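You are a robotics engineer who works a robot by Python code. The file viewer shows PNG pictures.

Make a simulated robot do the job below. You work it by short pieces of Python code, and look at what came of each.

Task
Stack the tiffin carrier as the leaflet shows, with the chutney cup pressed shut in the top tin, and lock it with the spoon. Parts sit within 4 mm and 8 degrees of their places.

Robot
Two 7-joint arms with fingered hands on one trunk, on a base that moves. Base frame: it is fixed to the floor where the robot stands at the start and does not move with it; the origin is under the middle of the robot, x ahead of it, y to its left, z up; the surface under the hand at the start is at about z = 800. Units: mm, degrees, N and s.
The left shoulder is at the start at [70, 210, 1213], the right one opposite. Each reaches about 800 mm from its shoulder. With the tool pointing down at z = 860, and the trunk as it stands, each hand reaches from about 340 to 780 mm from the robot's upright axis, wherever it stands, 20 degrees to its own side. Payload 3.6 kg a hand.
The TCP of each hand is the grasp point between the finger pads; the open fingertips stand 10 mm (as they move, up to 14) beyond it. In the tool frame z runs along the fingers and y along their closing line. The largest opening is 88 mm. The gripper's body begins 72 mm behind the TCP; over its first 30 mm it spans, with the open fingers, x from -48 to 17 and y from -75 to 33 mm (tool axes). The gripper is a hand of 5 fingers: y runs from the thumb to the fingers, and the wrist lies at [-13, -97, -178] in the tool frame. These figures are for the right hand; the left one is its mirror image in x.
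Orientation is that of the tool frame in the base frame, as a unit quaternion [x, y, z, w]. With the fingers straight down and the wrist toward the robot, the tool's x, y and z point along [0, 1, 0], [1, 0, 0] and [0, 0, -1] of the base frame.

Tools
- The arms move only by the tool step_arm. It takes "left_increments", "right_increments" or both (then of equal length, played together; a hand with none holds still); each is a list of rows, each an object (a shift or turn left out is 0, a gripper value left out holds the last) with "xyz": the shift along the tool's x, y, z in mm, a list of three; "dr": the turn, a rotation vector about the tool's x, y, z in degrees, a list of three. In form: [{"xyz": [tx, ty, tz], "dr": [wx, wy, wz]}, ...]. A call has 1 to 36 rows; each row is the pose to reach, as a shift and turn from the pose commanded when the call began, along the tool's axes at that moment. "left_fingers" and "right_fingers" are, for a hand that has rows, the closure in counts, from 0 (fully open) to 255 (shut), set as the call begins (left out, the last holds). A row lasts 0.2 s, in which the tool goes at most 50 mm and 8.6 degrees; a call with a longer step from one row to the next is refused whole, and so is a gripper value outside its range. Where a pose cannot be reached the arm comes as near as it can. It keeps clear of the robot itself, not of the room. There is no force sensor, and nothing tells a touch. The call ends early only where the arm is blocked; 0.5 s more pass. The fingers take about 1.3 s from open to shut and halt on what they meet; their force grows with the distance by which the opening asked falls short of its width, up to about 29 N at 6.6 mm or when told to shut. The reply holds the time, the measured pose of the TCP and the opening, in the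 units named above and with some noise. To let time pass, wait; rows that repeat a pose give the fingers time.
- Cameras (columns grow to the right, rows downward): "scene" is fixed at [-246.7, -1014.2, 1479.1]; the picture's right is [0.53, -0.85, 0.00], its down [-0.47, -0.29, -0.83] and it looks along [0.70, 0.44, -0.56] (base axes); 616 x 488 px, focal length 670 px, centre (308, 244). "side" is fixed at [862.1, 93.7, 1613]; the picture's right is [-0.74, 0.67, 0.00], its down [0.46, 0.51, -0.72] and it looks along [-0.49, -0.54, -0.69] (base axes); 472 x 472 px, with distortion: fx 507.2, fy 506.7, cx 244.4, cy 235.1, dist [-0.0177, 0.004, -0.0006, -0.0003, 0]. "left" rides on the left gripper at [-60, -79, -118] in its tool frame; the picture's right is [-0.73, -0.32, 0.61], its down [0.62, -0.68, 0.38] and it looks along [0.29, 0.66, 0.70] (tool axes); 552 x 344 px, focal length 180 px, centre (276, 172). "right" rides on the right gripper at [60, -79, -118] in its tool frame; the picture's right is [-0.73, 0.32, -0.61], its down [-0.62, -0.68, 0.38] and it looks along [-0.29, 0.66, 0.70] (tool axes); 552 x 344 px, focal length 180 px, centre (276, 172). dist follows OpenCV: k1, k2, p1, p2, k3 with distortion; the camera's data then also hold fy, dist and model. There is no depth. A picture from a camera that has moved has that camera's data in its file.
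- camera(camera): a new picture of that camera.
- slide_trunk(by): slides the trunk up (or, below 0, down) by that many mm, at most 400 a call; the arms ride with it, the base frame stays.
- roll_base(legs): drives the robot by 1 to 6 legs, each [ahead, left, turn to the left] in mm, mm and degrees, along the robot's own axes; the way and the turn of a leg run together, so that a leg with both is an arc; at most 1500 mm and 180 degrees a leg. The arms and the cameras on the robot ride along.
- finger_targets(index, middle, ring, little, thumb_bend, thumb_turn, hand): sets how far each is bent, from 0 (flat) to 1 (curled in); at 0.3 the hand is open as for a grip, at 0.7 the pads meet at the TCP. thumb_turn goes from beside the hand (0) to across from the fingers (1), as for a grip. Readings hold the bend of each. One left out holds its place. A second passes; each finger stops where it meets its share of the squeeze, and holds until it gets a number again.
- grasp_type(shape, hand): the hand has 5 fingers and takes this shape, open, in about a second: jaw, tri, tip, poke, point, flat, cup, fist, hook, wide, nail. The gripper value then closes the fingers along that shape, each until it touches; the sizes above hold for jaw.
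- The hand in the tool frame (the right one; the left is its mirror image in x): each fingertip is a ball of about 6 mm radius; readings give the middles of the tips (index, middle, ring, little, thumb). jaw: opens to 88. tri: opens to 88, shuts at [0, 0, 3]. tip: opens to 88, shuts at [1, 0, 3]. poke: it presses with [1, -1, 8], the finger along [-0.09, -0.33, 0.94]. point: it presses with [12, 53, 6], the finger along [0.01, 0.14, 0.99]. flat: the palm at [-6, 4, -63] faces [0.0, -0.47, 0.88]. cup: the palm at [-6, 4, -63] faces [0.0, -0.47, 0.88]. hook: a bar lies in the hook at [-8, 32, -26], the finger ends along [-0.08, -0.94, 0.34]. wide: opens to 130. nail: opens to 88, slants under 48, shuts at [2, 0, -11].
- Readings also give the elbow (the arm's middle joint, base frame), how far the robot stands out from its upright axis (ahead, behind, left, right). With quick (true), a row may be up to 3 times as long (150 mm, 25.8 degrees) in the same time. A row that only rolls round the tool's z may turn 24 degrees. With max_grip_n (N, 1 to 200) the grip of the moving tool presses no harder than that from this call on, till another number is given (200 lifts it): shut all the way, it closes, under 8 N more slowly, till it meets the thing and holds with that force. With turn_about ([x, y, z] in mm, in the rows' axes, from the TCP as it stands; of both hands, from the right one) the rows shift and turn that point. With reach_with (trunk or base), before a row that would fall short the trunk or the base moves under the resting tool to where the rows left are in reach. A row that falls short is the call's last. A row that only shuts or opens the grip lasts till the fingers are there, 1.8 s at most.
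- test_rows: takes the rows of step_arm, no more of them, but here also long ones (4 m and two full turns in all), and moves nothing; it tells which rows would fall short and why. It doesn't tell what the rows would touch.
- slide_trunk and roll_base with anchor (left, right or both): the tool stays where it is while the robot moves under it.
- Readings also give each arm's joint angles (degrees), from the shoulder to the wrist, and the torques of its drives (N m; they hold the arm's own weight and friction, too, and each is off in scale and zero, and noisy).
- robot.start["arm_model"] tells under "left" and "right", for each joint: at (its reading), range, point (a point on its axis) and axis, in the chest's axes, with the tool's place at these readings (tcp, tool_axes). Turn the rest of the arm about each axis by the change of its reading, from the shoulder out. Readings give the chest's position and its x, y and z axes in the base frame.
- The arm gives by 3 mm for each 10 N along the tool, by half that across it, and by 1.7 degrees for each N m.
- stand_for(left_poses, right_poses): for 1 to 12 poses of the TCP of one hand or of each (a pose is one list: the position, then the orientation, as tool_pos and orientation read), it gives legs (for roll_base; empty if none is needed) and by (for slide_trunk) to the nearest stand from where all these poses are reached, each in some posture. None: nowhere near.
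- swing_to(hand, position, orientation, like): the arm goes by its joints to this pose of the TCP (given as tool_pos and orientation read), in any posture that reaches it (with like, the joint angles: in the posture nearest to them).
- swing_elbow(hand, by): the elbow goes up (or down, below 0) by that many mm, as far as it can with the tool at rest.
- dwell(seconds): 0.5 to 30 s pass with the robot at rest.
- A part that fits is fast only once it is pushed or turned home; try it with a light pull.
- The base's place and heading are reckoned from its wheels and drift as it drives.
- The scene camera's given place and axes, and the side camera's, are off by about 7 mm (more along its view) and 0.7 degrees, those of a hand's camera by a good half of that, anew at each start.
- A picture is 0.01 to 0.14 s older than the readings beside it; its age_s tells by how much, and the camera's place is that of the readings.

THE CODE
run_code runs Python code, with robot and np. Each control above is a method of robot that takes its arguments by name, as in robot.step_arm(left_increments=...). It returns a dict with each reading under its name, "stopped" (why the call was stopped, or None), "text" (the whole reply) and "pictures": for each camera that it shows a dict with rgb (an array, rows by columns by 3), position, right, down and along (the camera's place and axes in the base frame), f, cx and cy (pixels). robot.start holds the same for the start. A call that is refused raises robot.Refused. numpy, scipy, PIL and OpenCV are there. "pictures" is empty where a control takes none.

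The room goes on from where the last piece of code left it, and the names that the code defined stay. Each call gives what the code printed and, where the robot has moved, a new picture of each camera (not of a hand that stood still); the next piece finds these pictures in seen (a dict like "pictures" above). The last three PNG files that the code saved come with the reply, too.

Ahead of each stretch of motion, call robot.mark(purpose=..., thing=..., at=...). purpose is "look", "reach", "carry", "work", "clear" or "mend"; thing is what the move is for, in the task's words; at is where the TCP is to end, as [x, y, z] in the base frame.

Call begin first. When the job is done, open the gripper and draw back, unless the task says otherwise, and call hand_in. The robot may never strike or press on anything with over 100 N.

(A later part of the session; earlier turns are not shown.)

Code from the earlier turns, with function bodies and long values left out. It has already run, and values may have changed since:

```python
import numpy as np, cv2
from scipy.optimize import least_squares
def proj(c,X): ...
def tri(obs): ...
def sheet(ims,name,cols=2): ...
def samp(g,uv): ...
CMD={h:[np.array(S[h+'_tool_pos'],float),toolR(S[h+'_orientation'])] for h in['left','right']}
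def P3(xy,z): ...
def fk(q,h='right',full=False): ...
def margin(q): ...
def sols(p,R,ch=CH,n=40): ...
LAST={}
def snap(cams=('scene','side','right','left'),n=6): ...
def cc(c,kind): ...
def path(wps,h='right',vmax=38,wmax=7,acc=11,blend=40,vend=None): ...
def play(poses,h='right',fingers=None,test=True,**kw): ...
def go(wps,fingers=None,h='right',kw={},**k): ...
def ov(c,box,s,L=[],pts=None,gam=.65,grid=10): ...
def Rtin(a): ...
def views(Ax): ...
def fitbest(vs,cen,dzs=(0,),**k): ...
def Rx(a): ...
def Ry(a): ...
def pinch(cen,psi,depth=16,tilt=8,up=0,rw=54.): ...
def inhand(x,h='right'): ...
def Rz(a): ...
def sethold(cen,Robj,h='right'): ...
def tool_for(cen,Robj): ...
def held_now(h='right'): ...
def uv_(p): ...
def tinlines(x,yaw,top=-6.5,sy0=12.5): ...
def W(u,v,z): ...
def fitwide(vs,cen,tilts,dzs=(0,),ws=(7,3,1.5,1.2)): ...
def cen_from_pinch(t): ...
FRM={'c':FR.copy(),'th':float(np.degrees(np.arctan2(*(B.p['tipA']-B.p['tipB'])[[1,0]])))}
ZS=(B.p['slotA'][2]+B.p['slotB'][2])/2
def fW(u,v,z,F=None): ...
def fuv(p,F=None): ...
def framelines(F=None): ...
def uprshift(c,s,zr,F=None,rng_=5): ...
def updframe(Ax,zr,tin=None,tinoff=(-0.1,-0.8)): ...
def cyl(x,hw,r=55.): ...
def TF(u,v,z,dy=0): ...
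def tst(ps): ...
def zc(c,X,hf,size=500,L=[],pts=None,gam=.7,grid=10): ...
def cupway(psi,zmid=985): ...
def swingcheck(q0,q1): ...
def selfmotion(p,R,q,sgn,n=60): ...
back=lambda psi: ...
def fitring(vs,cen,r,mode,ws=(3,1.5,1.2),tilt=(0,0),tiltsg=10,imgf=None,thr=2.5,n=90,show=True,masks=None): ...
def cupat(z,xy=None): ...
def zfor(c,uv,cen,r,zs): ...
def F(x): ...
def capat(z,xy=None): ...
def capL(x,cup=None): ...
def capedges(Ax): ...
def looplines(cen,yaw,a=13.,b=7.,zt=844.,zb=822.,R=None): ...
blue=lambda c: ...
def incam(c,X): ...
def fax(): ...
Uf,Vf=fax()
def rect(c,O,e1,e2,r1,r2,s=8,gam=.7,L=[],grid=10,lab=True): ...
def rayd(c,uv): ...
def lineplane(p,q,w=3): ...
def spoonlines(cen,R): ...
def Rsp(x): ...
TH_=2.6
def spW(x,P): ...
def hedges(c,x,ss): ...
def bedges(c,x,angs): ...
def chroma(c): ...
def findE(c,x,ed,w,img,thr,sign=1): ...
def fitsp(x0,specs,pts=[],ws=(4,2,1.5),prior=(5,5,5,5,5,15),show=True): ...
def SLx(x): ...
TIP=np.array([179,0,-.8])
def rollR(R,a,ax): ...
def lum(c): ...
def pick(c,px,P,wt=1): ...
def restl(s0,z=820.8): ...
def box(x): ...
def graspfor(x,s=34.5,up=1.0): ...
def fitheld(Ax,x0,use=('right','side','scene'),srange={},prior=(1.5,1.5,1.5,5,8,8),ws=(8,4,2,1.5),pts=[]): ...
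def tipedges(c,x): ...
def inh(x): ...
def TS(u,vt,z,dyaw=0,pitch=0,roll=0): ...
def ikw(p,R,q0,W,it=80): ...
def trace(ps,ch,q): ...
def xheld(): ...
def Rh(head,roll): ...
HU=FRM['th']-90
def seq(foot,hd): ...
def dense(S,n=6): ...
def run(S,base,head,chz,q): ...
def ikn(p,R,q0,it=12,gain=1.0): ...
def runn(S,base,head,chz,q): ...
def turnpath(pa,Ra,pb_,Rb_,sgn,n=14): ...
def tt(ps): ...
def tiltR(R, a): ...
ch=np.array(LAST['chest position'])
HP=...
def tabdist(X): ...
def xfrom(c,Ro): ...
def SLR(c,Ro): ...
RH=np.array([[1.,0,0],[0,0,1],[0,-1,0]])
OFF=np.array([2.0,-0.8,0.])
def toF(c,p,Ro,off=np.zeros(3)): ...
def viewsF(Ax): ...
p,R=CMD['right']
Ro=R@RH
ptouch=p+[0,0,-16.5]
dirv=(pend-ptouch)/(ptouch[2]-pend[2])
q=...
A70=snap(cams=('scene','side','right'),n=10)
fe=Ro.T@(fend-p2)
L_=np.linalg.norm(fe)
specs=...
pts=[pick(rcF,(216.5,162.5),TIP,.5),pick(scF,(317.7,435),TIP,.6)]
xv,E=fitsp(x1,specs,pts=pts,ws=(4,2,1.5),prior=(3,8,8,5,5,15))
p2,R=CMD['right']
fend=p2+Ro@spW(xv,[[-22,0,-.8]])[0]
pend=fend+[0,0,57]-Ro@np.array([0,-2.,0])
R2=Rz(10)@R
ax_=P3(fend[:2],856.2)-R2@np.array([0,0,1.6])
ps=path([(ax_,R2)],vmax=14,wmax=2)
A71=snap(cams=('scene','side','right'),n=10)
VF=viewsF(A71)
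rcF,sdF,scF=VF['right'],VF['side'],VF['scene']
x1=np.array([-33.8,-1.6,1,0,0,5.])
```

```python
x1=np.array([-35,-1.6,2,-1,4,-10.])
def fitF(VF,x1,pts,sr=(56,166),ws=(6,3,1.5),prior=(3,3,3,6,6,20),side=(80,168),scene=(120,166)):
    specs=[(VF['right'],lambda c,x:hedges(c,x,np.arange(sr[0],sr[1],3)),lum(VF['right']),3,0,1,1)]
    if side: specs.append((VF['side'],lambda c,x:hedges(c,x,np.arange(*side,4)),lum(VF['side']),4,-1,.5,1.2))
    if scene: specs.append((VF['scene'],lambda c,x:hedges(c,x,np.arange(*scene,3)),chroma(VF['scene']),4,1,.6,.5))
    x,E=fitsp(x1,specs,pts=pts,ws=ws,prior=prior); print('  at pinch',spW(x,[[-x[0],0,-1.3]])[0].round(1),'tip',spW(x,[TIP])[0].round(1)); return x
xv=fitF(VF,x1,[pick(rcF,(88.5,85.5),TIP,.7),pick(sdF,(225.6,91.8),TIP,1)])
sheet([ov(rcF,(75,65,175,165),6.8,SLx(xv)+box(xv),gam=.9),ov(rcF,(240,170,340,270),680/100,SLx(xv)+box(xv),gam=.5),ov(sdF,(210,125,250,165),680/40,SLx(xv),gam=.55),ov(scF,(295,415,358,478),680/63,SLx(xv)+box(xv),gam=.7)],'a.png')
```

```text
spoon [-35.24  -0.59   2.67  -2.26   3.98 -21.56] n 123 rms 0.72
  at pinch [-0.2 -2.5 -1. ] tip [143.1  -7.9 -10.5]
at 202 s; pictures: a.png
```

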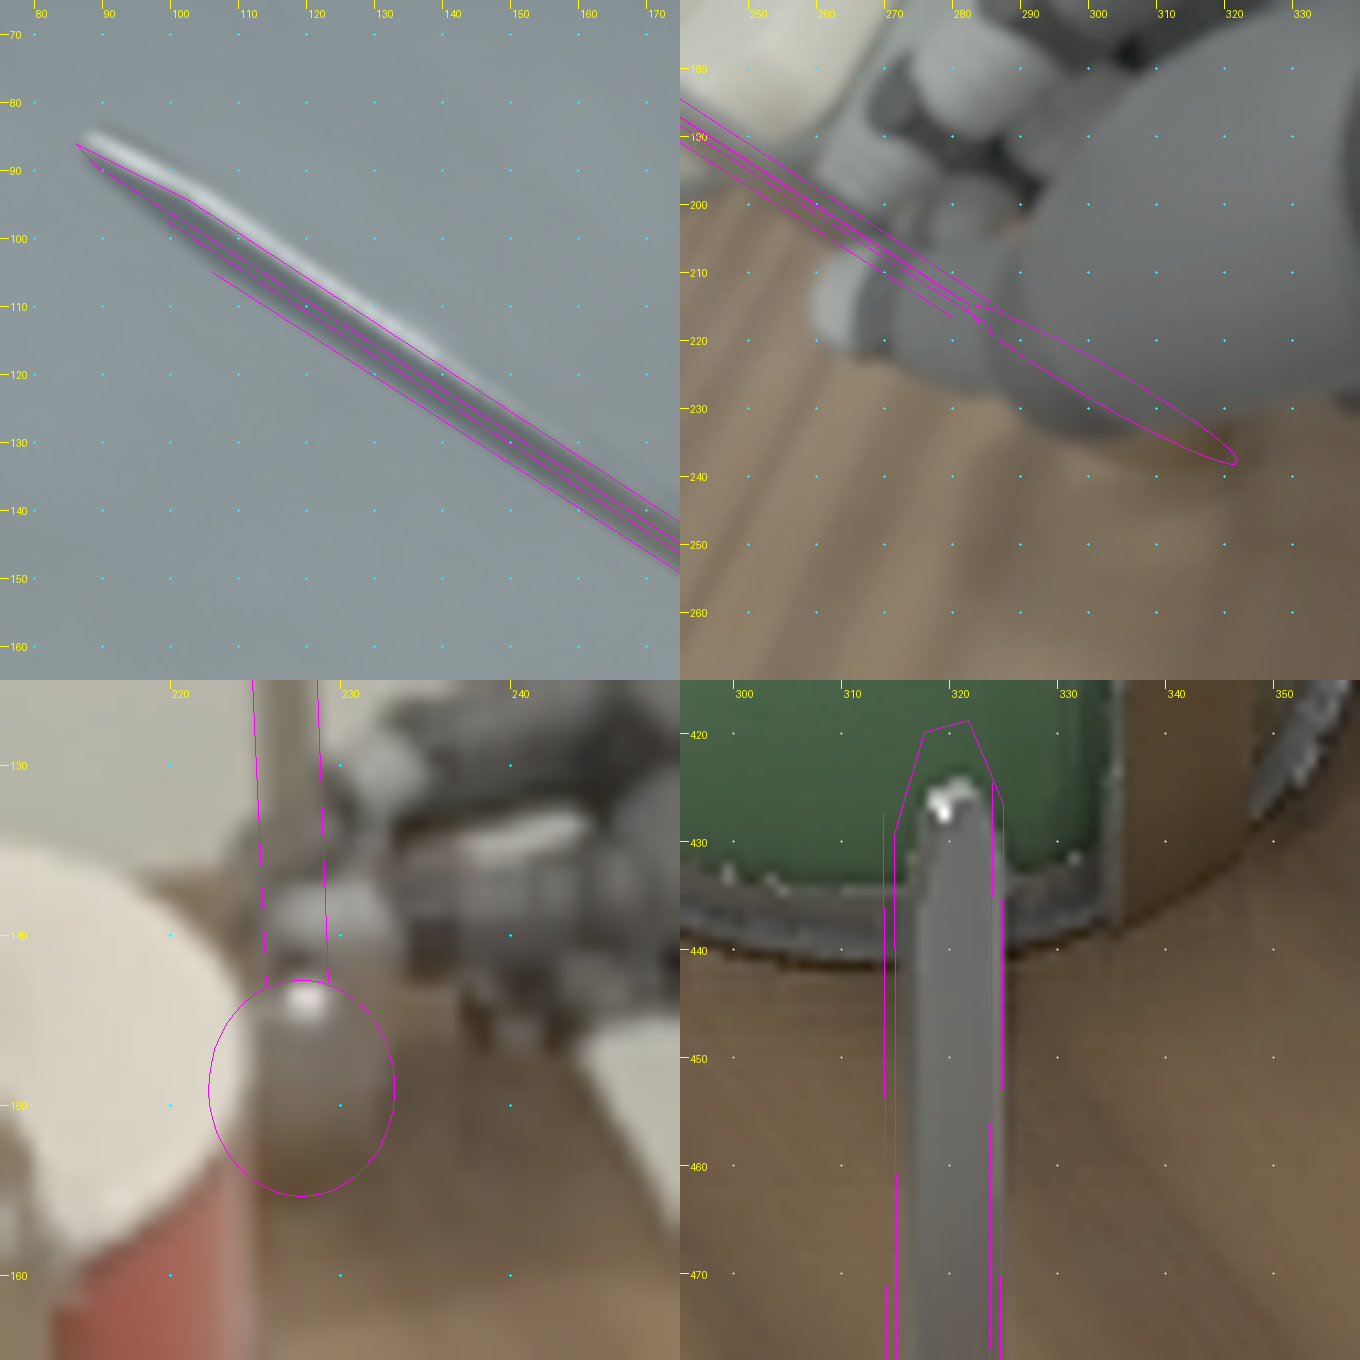

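```python
p,R=CMD['right']
robot.mark(purpose='carry',thing='spoon',at=[float(v) for v in p+[0,0,60]])
play([(p+[0,0,2.5],R),(p+[0,0,2.5],R)]+path([(p+[0,0,62],R)],vmax=16,acc=6)[1:],max_grip_n=10)
A72=snap(cams=('scene','side','right'),n=10); VF=viewsF(A72); rcF,sdF,scF=VF['right'],VF['side'],VF['scene']
sheet([ov(rcF,(60,40,360,270),680/300,SLx(xv),gam=.6),ov(rcF,(240,170,340,270),680/100,SLx(xv),gam=.6),ov(sdF,(190,65,275,150),680/85,SLx(xv),gam=.8),ov(scF,(265,368,385,488),680/120,SLx(xv),gam=.7)],'a.png')
qn=np.array(LAST['right_joint angles']); ch=np.array(LAST['chest position'])
Ra=Rh(HU,0)
for q in sols(fW(-3,-217,ZS),Ra,ch,n=30)[::2]: print(q.round(0),round(margin(q)),(fk(q,'right',True)[3][3]+ch).round(0))
print(tt([(fW(-60,-240,960),Rh(HU,45)),(fW(-3,-230,ZS),Ra),(fW(-3,-76,ZS),Ra)]))
```

```text
t 204.2 stop None pos [104.8, -806.0, 919.2] yaw -106.42 z [ 0.959 -0.283 -0.006] gap 0.0 q [-37.9, -0.4, 49.7, 122.8, -40.7, -14.2, 157.7]
  rows 8 cmd [ 106.1 -806.2  918.2] err [-1.3  0.2  1. ] bend [0.7, 0.7, 1.0, 1.0, 0.7, 1.0] tips [[7.2, 4.4, 2.9], [-7.4, 3.5, 4.1], [-22.2, -4.9, -54.0], [-30.9, -4.6, -59.2], [-0.1, -5.0, 2.8]] tq [-3.11, 4.19, 3.22, 6.09, -0.1, 0.28, 0.0]
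[-31.  40.  38.  78.  33.  51.  21.] 30 [-176. -652.  956.]
[-43.  53.  27.  78.  60.  62.   7.] 19 [-180. -694. 1015.]
[ 20.  15.  88.  78. -71.  70.  79.] 11 [  19. -548.  890.]
[-51.  63.  19.  78.  75.  73.   3.] 8 [-165. -719. 1057.]
[ 148.  139. -143.   78.   36.   52.   19.] 4 [-177. -656.  962.]
[ -39.   48.   30.   78. -129.  -58. -169.] 3 [-182. -680.  994.]
[ 145.  136. -146.   78.   42.   54.   16.] 1 [-180. -665.  974.]
[ 156.  146. -136.   78. -163.  -47. -149.] 1 [-162. -629.  931.]
[ 156.  146. -136.   78. -164.  -47. -149.] 0 [-161. -629.  930.]
every row is in reach
at 204 s; pictures: scene, right, side, a.png
```

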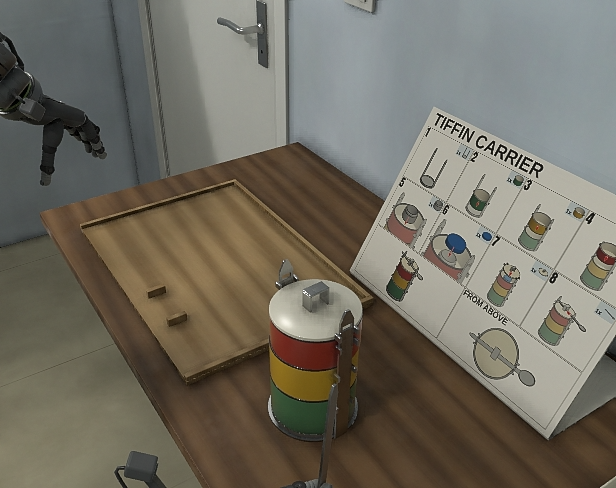

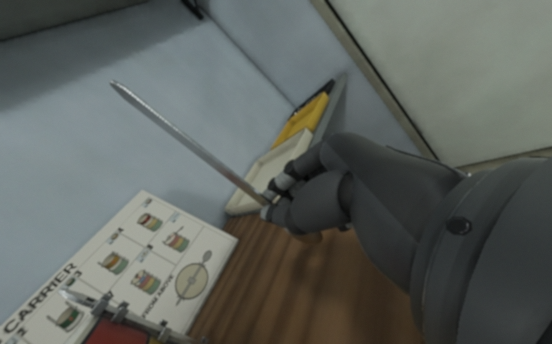

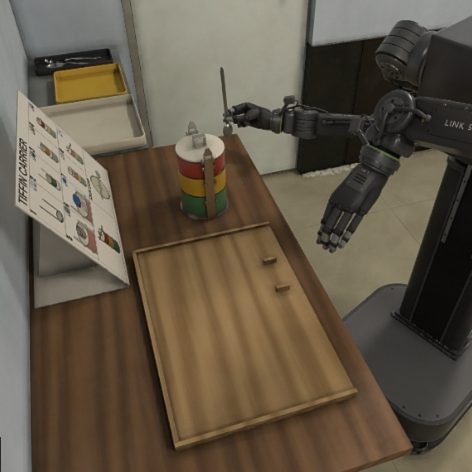

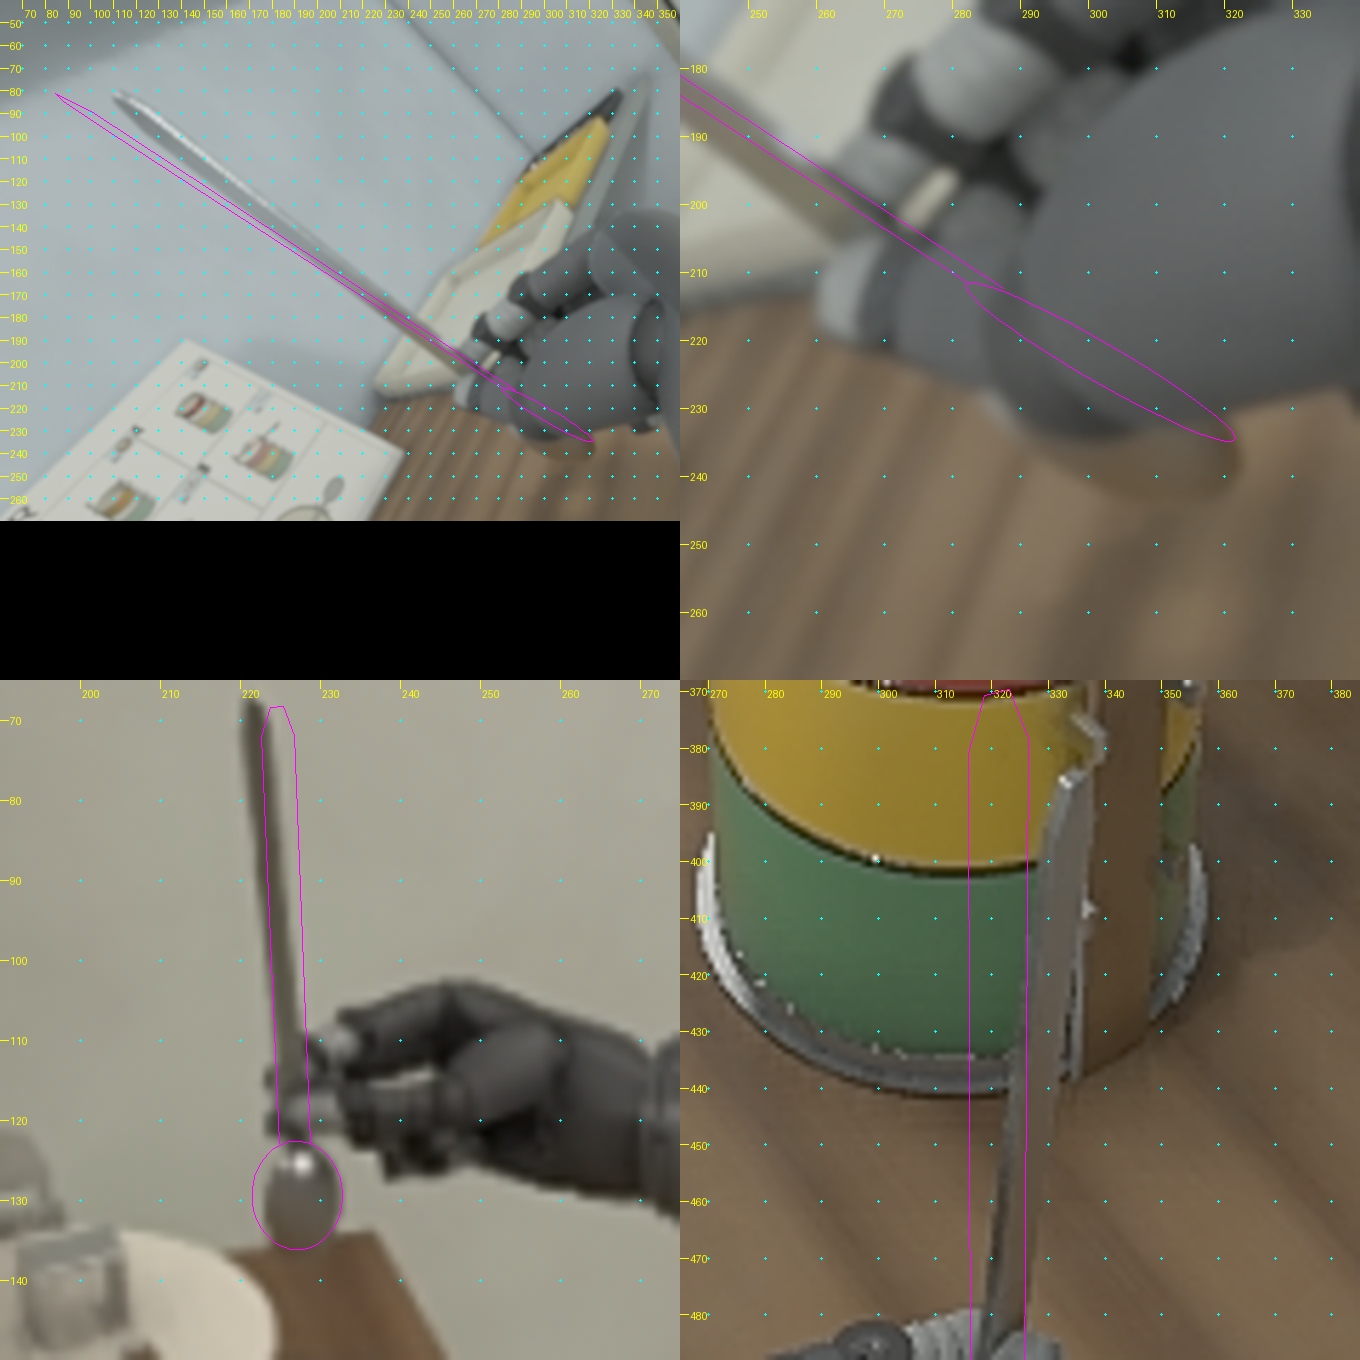

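```python
pa=fW(-3,-234,ZS)-OFF
w=[(fW(-75,-232,955),Rh(HU+2,52)),(pa,Ra)]
ps=path(w,vmax=26,wmax=6,acc=7,blend=40); print(len(ps),tst(ps))
for p,R in ps[::2]:
    t=p+R@np.array([144,0,3]); print(fuv(p).round(0),p[2].round(0),'tip',fuv(t).round(0),t[2].round(0),'table',tabdist(p+HP@R.T).round(0))
robot.mark(purpose='carry',thing='spoon',at=[float(v) for v in pa])
play(ps)
A73=snap(cams=('scene','side','right'),n=12); VF=viewsF(A73); rcF,sdF,scF=VF['right'],VF['side'],VF['scene']; sc,sd,rc=views(A73)
x1=np.array([-35,-1.6,1,0,0,0.])
sheet([ov(rcF,(40,20,360,280),680/320,SLx(x1),gam=.6),zc(scF,[50,0,0],95,680,SLx(x1),gam=.7),zc(sdF,[60,0,0],40,680,SLx(x1),gam=.8),zc(scF,[-25,0,0],35,680,SLx(x1),gam=.7)],'a.png')
```

```text
19 every row is in reach
[-126. -174.] 919.0 tip [-123. -171.] 1063.0 table 72.0
[-117. -183.] 925.0 tip [-115. -166.] 1068.0 table 74.0
[-102. -201.] 936.0 tip [-101. -156.] 1073.0 table 74.0
[ -86. -220.] 947.0 tip [ -86. -147.] 1072.0 table 71.0
[ -70. -231.] 956.0 tip [ -70. -135.] 1063.0 table 73.0
[ -54. -233.] 962.0 tip [ -53. -116.] 1047.0 table 75.0
[ -38. -233.] 967.0 tip [ -37. -102.] 1026.0 table 81.0
[ -22. -234.] 972.0 tip [-20. -93.] 1003.0 table 89.0
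[  -9. -234.] 976.0 tip [ -7. -90.] 984.0 table 84.0
[  -5. -234.] 977.0 tip [ -2. -90.] 977.0 table 82.0
t 208.4 stop None pos [197.5, -907.9, 976.9] yaw -10.6 z [ 0.932 -0.362 -0.006] gap 0.0 q [8.5, 18.5, 78.5, 76.0, -55.6, 61.4, 74.5]
  rows 19 cmd [ 197.4 -907.5  977.5] err [ 0.1 -0.4 -0.6] bend [0.7, 0.7, 1.0, 1.0, 0.7, 1.0] tips [[6.9, 3.8, 3.3], [-7.4, 3.5, 4.1], [-21.3, -3.0, -54.9], [-30.9, -4.6, -59.2], [-1.0, -6.2, 1.8]] tq [2.87, 10.36, -0.5, 5.8, 0.57, 0.21, 0.03]
at 208 s; pictures: scene, right, side, a.png
```

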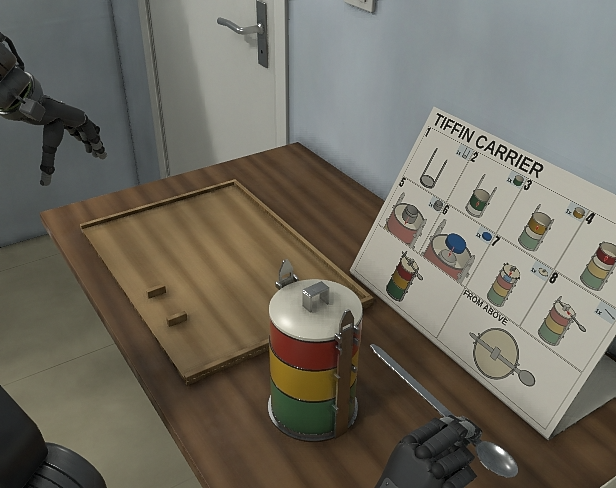

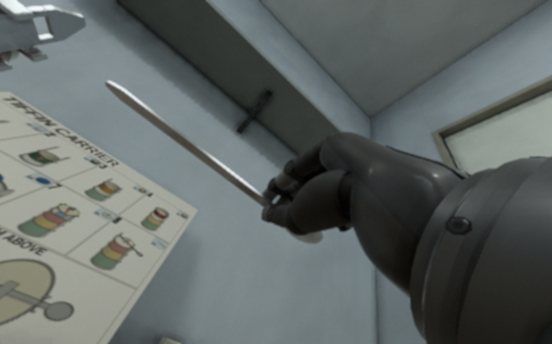

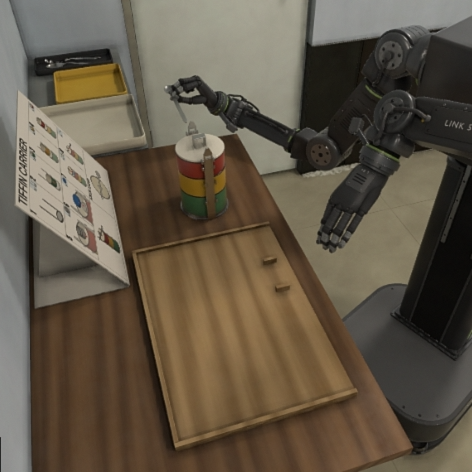

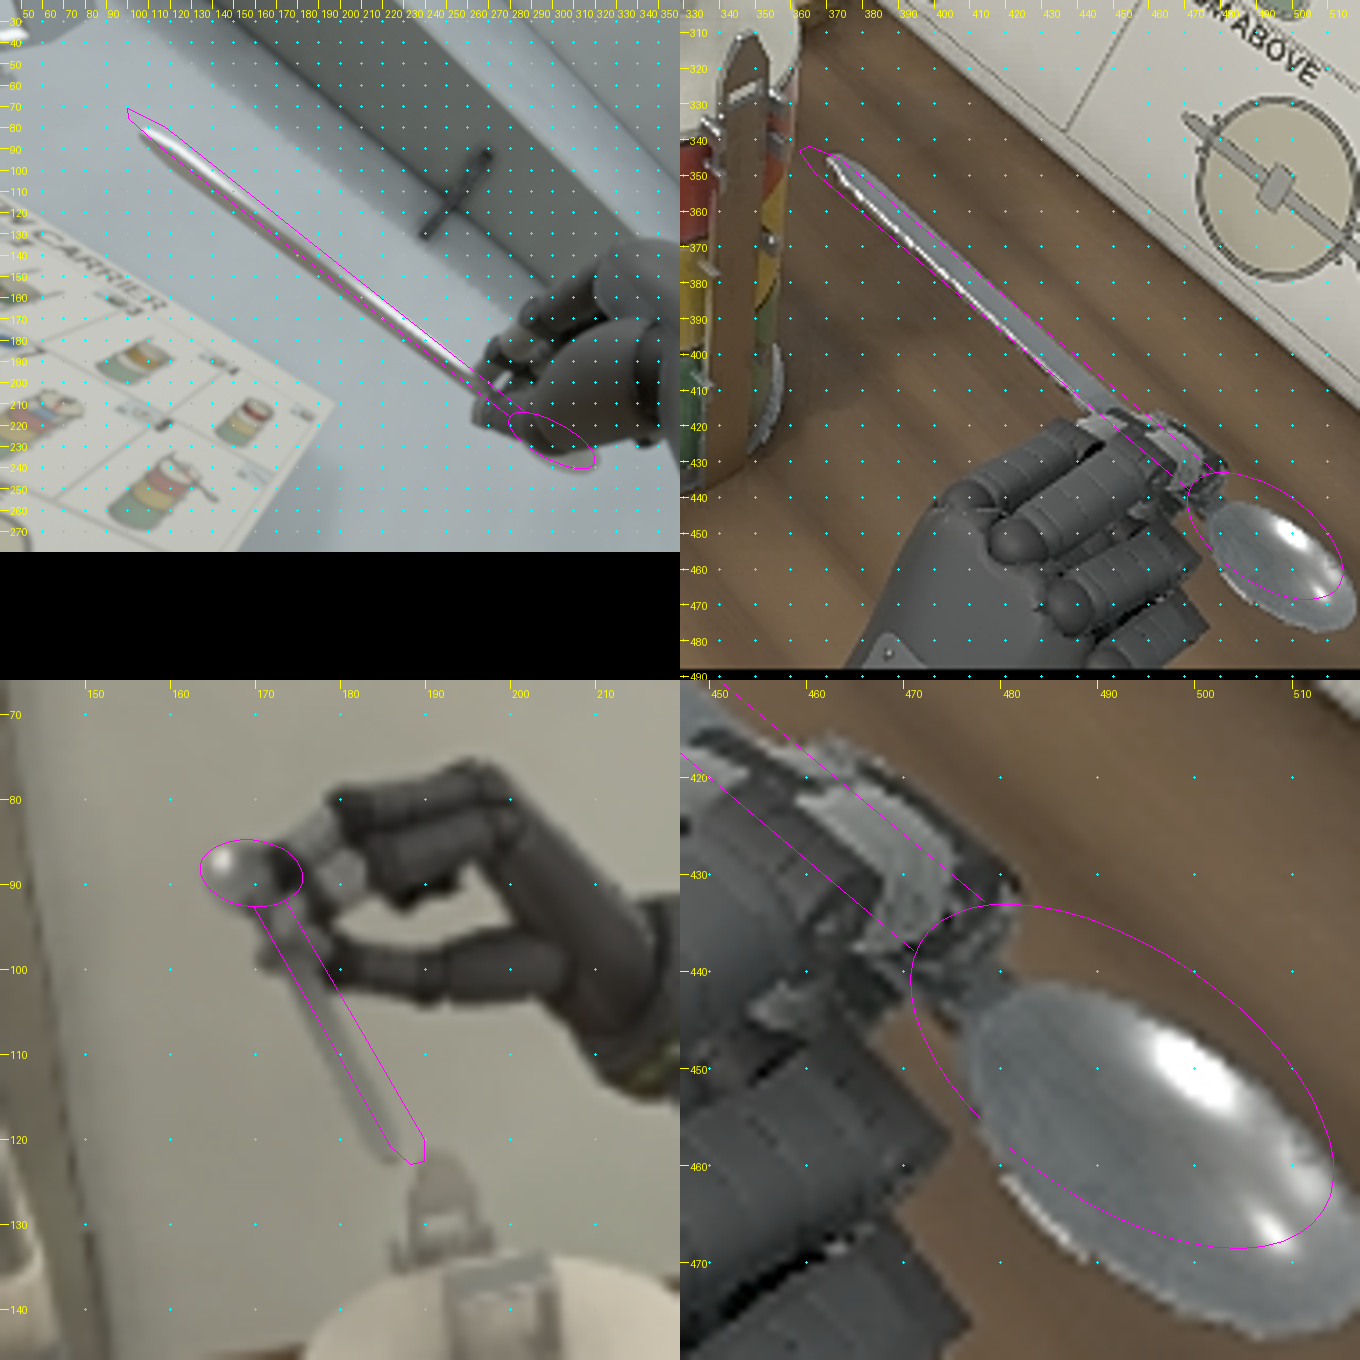

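```python
sheet([ov(rc,(0,0,100,100),6.8,framelines(),gam=.8),ov(rc,(90,65,150,125),680/60,gam=.8),ov(sc,(330,305,390,365),680/60,gam=.8),ov(sd,(158,78,208,138),680/60,gam=.9)],'a.png')
o=rect(rc,fW(0,-60,0),Uf,np.array([0,0,1.]),(-25,25),(955,1010),s=12,gam=.8,grid=5)[0]
o2=rect(sc,fW(0,-60,0),Uf,np.array([0,0,1.]),(-25,25),(955,1010),s=12,gam=.7,grid=5)[0]
o3=rect(sd,fW(0,-57,0),Uf,np.array([0,0,1.]),(-25,25),(955,1010),s=12,gam=.9,grid=5)[0]
sheet([o,o2,o3],'b.png',cols=3)
```

```text
at 208 s; pictures: a.png, b.png
```

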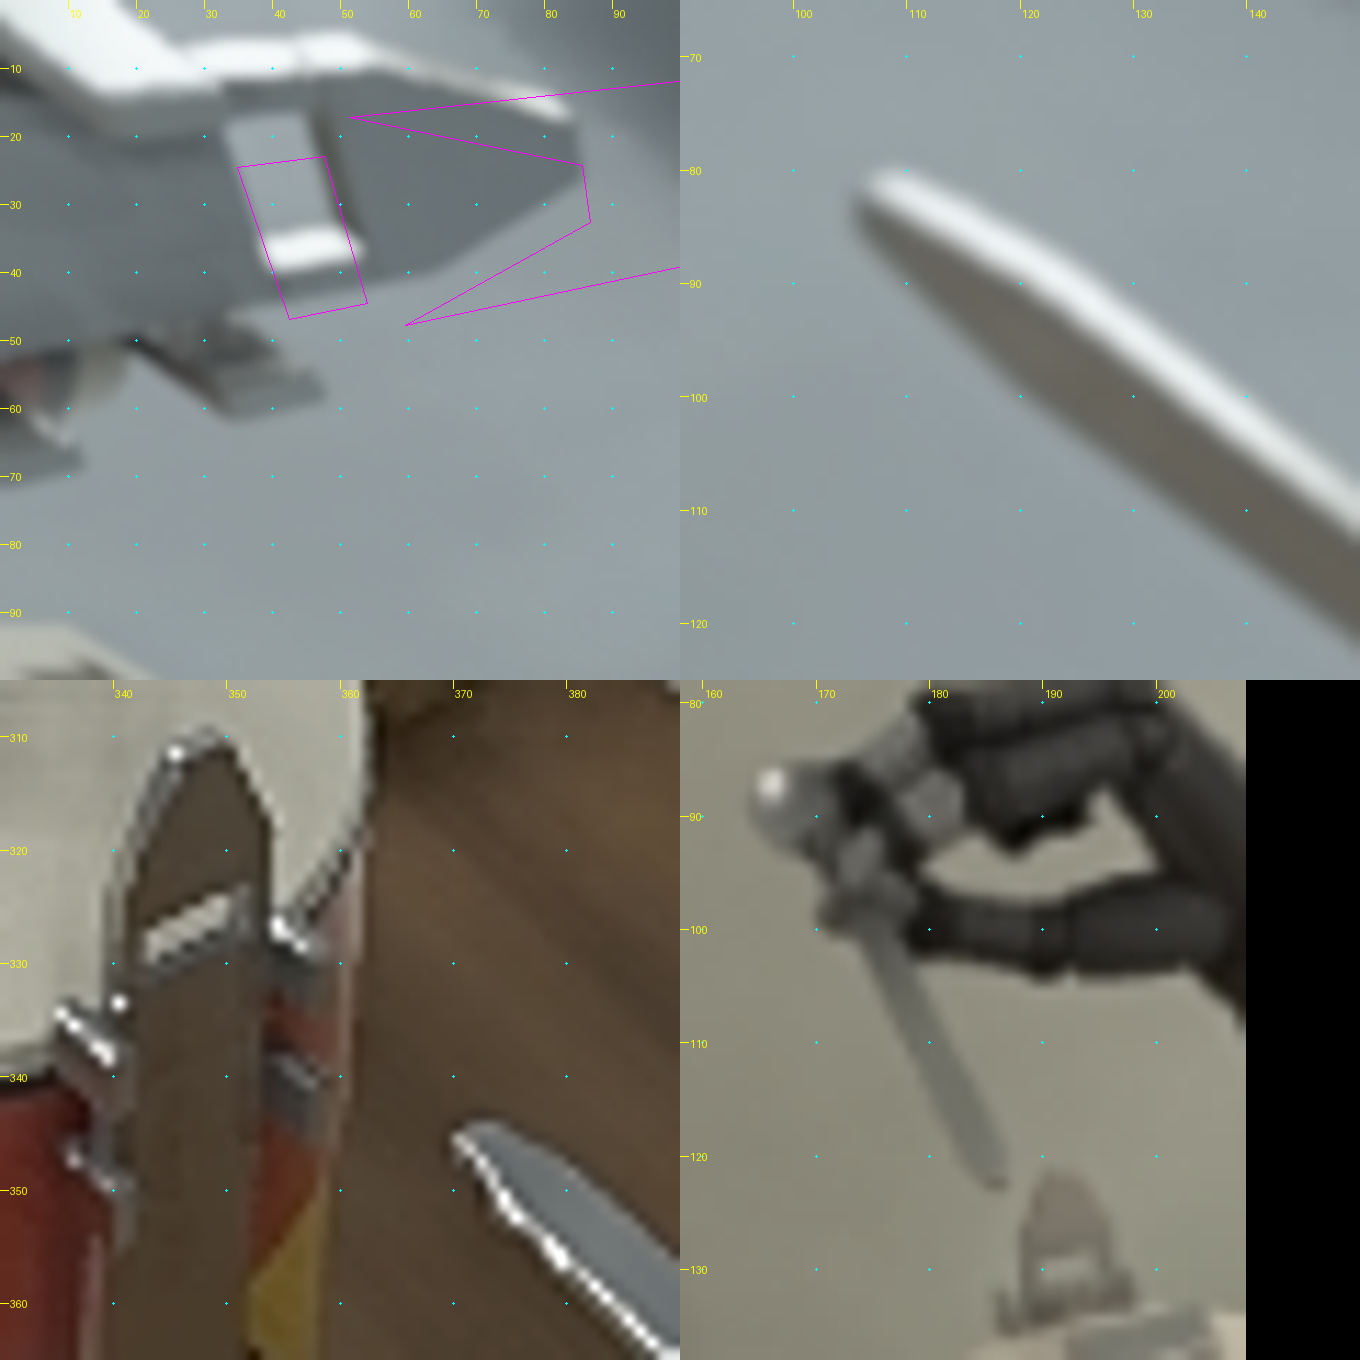

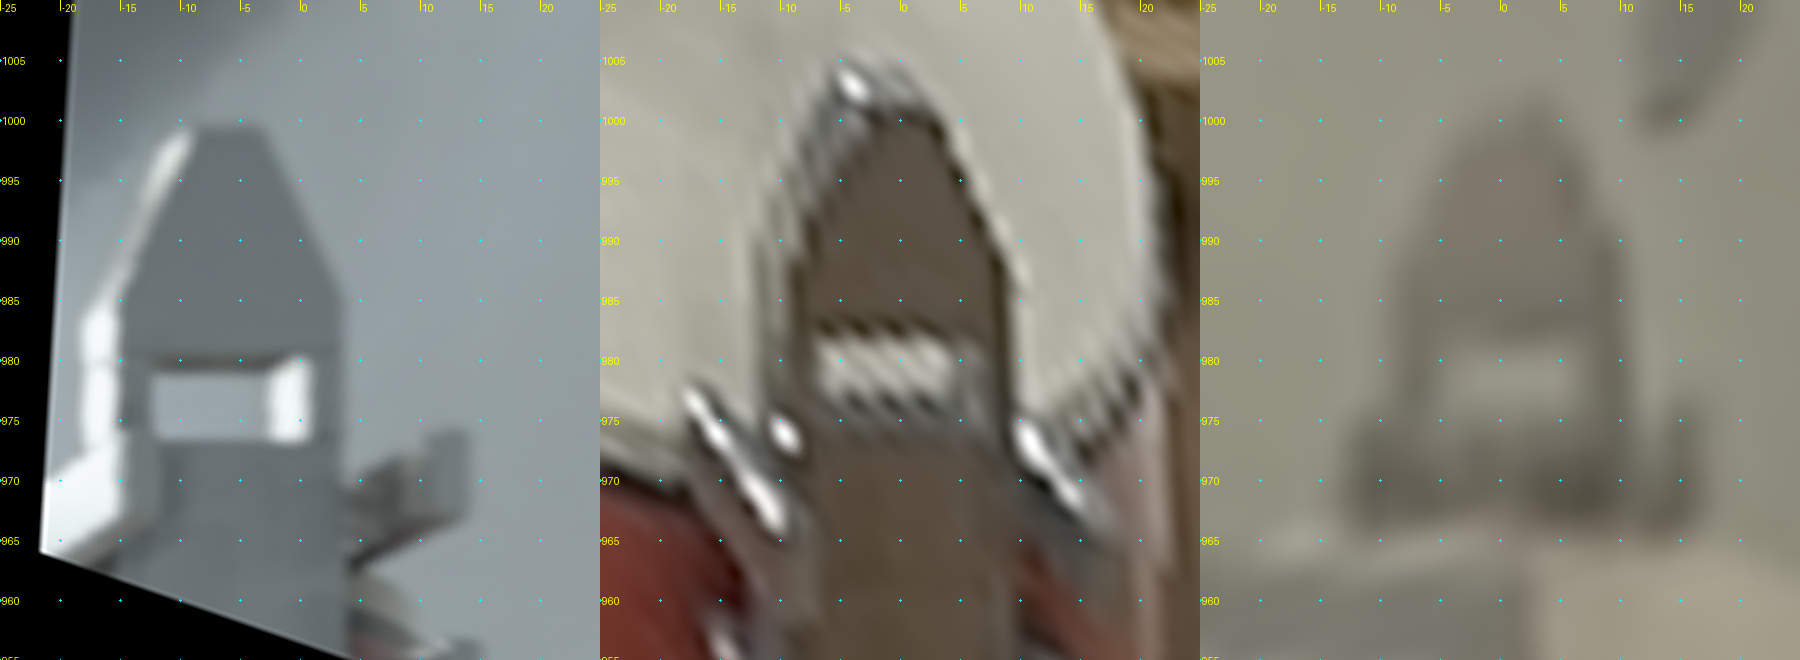

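```python
ZS=978.3
def shift(c,off):
    d=dict(c); d['position']=np.array(c['position'])+off; return d
def lineobs(c,x,y,z,ss,mode,w,img,thr):
    """find an edge or ridge near the model line (s,y,z); outward = toward the sign of y"""
    o=[]; H,W=img.shape; s_=np.arange(-w-1,w+1.01,.1)
    for s in ss:
        P=np.array([s,y,z]); u,v,e=proj(c,spW(x,[P,P+[1,0,0],[s,0,-1.3]])); t=(v-u)/np.linalg.norm(v-u); n=np.array([t[1],-t[0]]); n*=np.sign(n@(u-e))
        if not(4<u[0]<W-4 and 4<u[1]<H-4): continue
        p=samp(img,u+s_[:,None]*n)
        d={'ridge':p[10:-10]-.5*(p[:-20]+p[20:]),'in':p[2:-18]-p[18:-2],'out':p[18:-2]-p[2:-18]}[mode]; j=np.argmax(d)
        if d[j]>thr and 0<j<len(d)-1: o.append((P,n,u+s_[j+10]*n))
    return o
def slotpx(c,zf=(973.2,980.8),uf=(-12.4,1.0)): return [proj(c,fW(u,-60,z))[0] for u in uf for z in zf]
SLOT=lambda:[fW(u,-60,z) for u in(-6.9,6.6) for z in(ZS-3.9,ZS+3.9)]
def joint(Ax,x0,off0,pts,spx=None,ws=(4,2,1.5),sr={'right':(62,165),'scene':(66,165),'side':(75,165)},bowl=(75,290),offsg=3,show=True,hw=4.8):
    C={k:cc(Ax[k],k) for k in('scene','side','right')}; z=np.r_[x0,off0]
    for w in ws:
        x,off=z[:6],z[6:]; r_=shift(C['right'],off); E=[]
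        def add(k,o,wt): E.extend([(k,)+e+(wt,) for e in o])
        if 'right' in sr:
            ss=np.arange(*sr['right'],4); add('right',lineobs(r_,x,-hw,-TH_,ss,'out',w*1.3,lum(r_),4),.7); add('right',lineobs(r_,x,hw,-TH_,ss,'in',0,lum(r_),999),.7)
            add('right',lineobs(r_,x,hw,-1.2,ss,'ridge',w*1.3,lum(r_),5),.5)
        if 'scene' in sr:
            ss=np.arange(*sr['scene'],3); c=C['scene']; add('scene',lineobs(c,x,-hw,0,ss,'in',w*.7,lum(c),4),1); add('scene',lineobs(c,x,hw,-.3,ss,'ridge',w*.7,lum(c),8),.7)
        if bowl: c=C['scene']; add('scene',[e[1:] for e in findE(c,x,bedges(c,x,np.arange(*bowl,8)),w*.8,lum(c),4,1)],1); add('scene',[e[1:] for e in findE(c,x,bedges(c,x,np.arange(290,345,8)),w*.8,lum(c),4,1)],1)
        if 'side' in sr:
            c=C['side']; add('side',[e[1:] for e in findE(c,x,hedges(c,x,np.arange(*sr['side'],5)),max(1,w*.4),lum(c),3,-1)],1)
        def F(z):
            x,off=z[:6],z[6:]; cs=dict(C); cs['right']=shift(C['right'],off)
            r=[wt*n@(proj(cs[k],spW(x,[P]))[0]-u) for k,P,n,u,wt in E]
            for k,P,u,wt in pts: r+=list(wt*(proj(cs[k],spW(x,[P]))[0]-np.array(u)))
            if spx is not None:
                for X,u in zip(SLOT(),spx): r+=list(1.0*(proj(cs['right'],X)[0]-u))
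            return np.r_[r,(x-x0)/np.array([8,8,8,5,5,15]),(off-off0)/offsg]
        f=least_squares(F,z,loss='soft_l1',f_scale=.5); z=f.x
    x,off=z[:6],z[6:]
    if show:
        t=spW(x,[[179,0,-1.3]])[0]; b=spW(x,[[0,0,-1.3]])[0]
        print('tip uvz',fuv(t).round(1),t[2].round(1),'bowl',fuv(b).round(1),b[2].round(1),'yaw-th',(x[3]-FRM['th']).round(2),'pitch',x[4].round(2),'roll',x[5].round(1),'off uvz',np.round([off@Uf,off@Vf,off[2]],1),'n',len(E),'rms',np.sqrt(np.mean(f.fun**2)).round(2))
    return x,off
spx=slotpx(rc)
t0=tri([(sc,(371.2,344.8)),(sd,(186,123))]); print(t0,fuv(t0[0]))
b0=tri([(sc,(496.5,459.5)),(sd,(169.3,89))]); print(b0,fuv(b0[0]))
d=t0[0]-b0[0]; print(np.linalg.norm(d))
x0=np.r_[b0[0],np.degrees(np.arctan2(d[1],d[0])),-np.degrees(np.arcsin(d[2]/np.linalg.norm(d))),15]
pts=[('scene',TIP,(371.2,344.8),1),('side',TIP,(186,123),1),('right',TIP,(106,81.3),.6)]
xw,off=joint(A73,x0,5*Uf-3*Vf,pts,spx)
r_=shift(rc,off)
SL_=lambda:[np.array(SLOT())[[0,1,3,2,0]]]
sheet([ov(r_,(20,0,180,160),680/160,SLx(xw)+box(xw)+SL_(),gam=.8),ov(sc,(335,310,435,410),6.8,SLx(xw)+SL_(),gam=.8),ov(sc,(455,418,525,488),680/70,SLx(xw),gam=.8),ov(sd,(158,78,208,138),680/60,SLx(xw)+SL_(),gam=.9)],'a.png')
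```

```text
(array([ 256.51633465, -781.95284786,  975.54808688]), [array([ 0.2, -0.1]), array([0.1, 0. ])]) [  4.76 -95.52]
(array([ 184.85651469, -947.90265896,  973.48194742]), [array([ 0.4, -0.2]), array([0.1, 0.1])]) [  -2.28 -276.14]
180.77261555355585
tip uvz [  3.8 -97.1] 976.8 bowl [  -4. -276.] 974.3 yaw-th -2.48 pitch -0.82 roll 5.3 off uvz [-1.2 -7.  -3.8] n 185 rms 0.39
at 208 s; pictures: a.png
```

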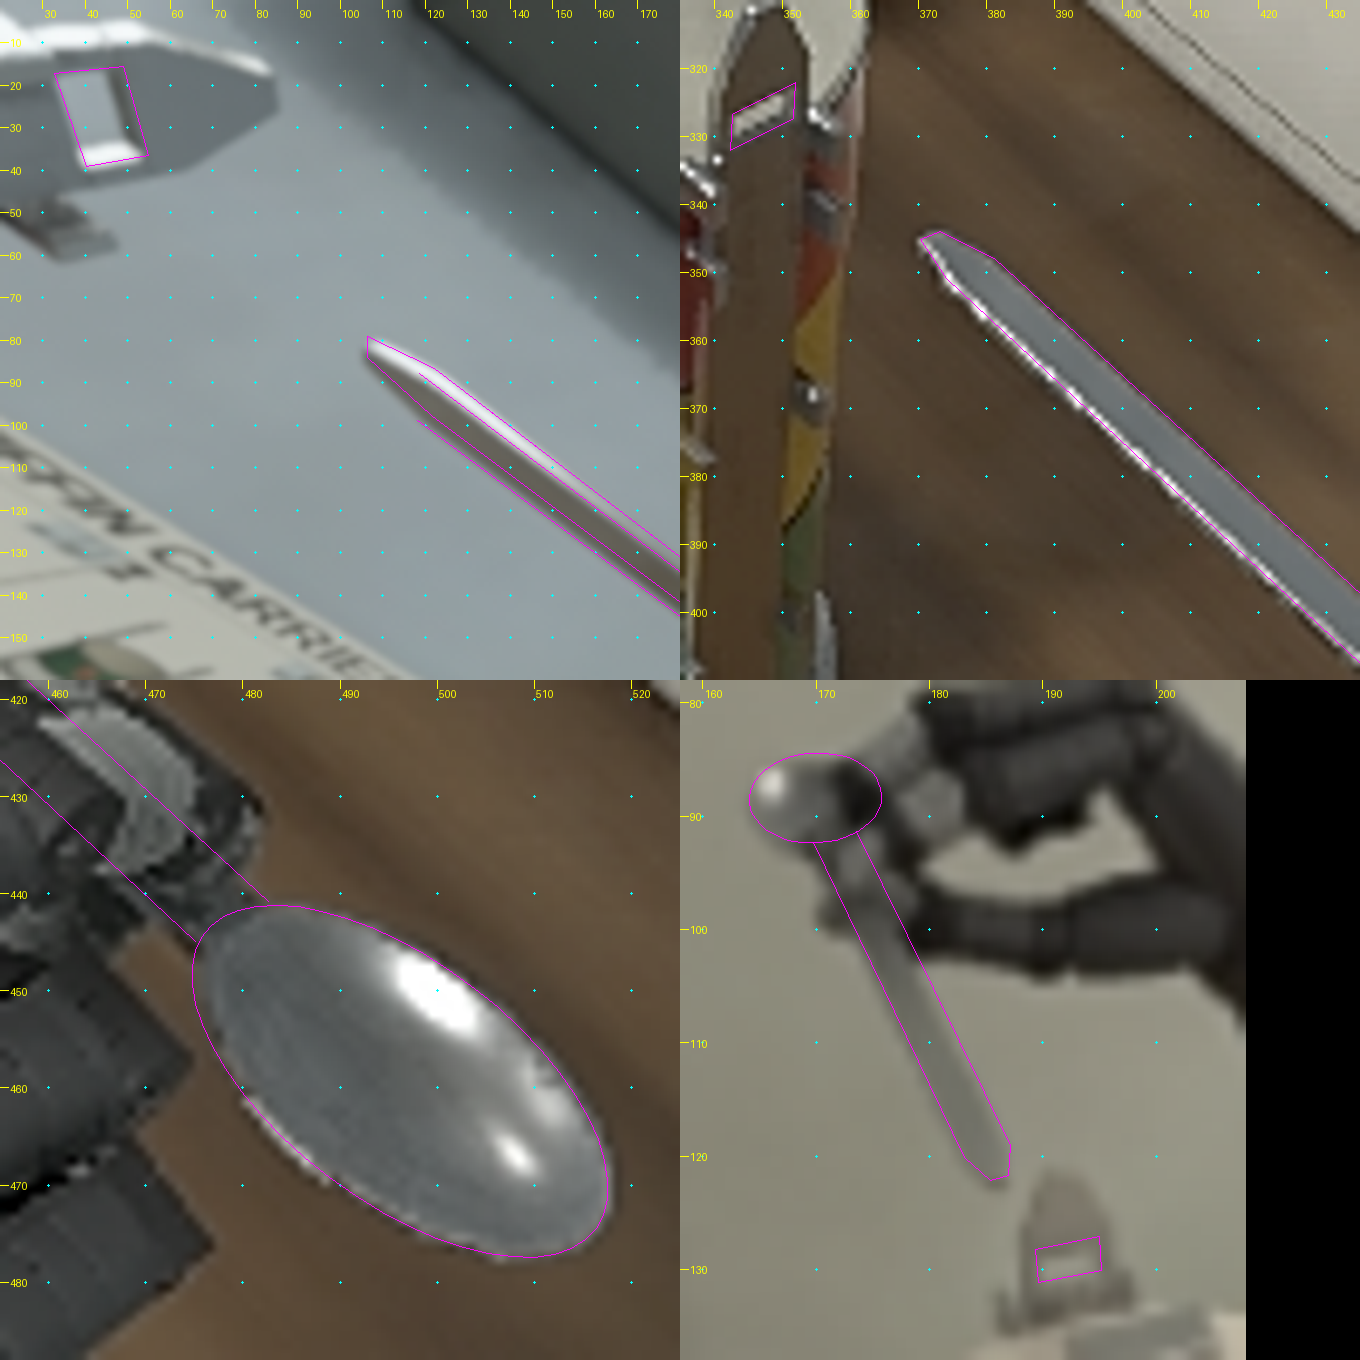

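```python
sethold(xw[:3],Rsp(xw)); ROLL=float(xw[5])
t=TS(-0.15,-65,ZS+0.2,roll=ROLL); print(t[0]-CMD['right'][0])
print(tt([t,TS(0,66,ZS,roll=ROLL)]))
robot.mark(purpose='work',thing='spoon',at=[float(v) for v in t[0]])
go([(t[0],t[1],10)],acc=5)
A74=snap(cams=('scene','side','right'),n=12); sc,sd,rc=views(A74)
x1=xheld(); r_=shift(rc,off)
sheet([ov(r_,(75,45,155,125),680/80,SLx(x1)+SL_(),gam=.8),ov(r_,(75,45,155,125),680/80,gam=.8),ov(sc,(330,305,390,365),680/60,SLx(x1)+SL_(),gam=.8),ov(sd,(163,88,213,138),680/50,SLx(x1)+SL_(),gam=.9)],'a.png')
```

```text
[13.37715207 29.03696934  3.64057702]
every row is in reach
t 210.2 stop None pos [210.0, -879.2, 980.9] yaw 66.53 z [ 0.946 -0.323 -0.001] gap 0.0 q [7.9, 14.8, 76.0, 81.7, -55.8, 60.3, 75.9]
  rows 6 cmd [ 210.7 -878.5  981.1] err [-0.7 -0.7 -0.2] bend [0.7, 0.7, 1.0, 1.0, 0.7, 1.0] tips [[6.9, 3.8, 3.3], [-7.4, 3.5, 4.1], [-21.3, -3.0, -54.9], [-30.9, -4.6, -59.2], [-1.0, -6.2, 1.8]] tq [3.75, 8.75, -0.46, 5.79, 0.61, 0.13, -0.05]
at 210 s; pictures: scene, right, side, a.png
```

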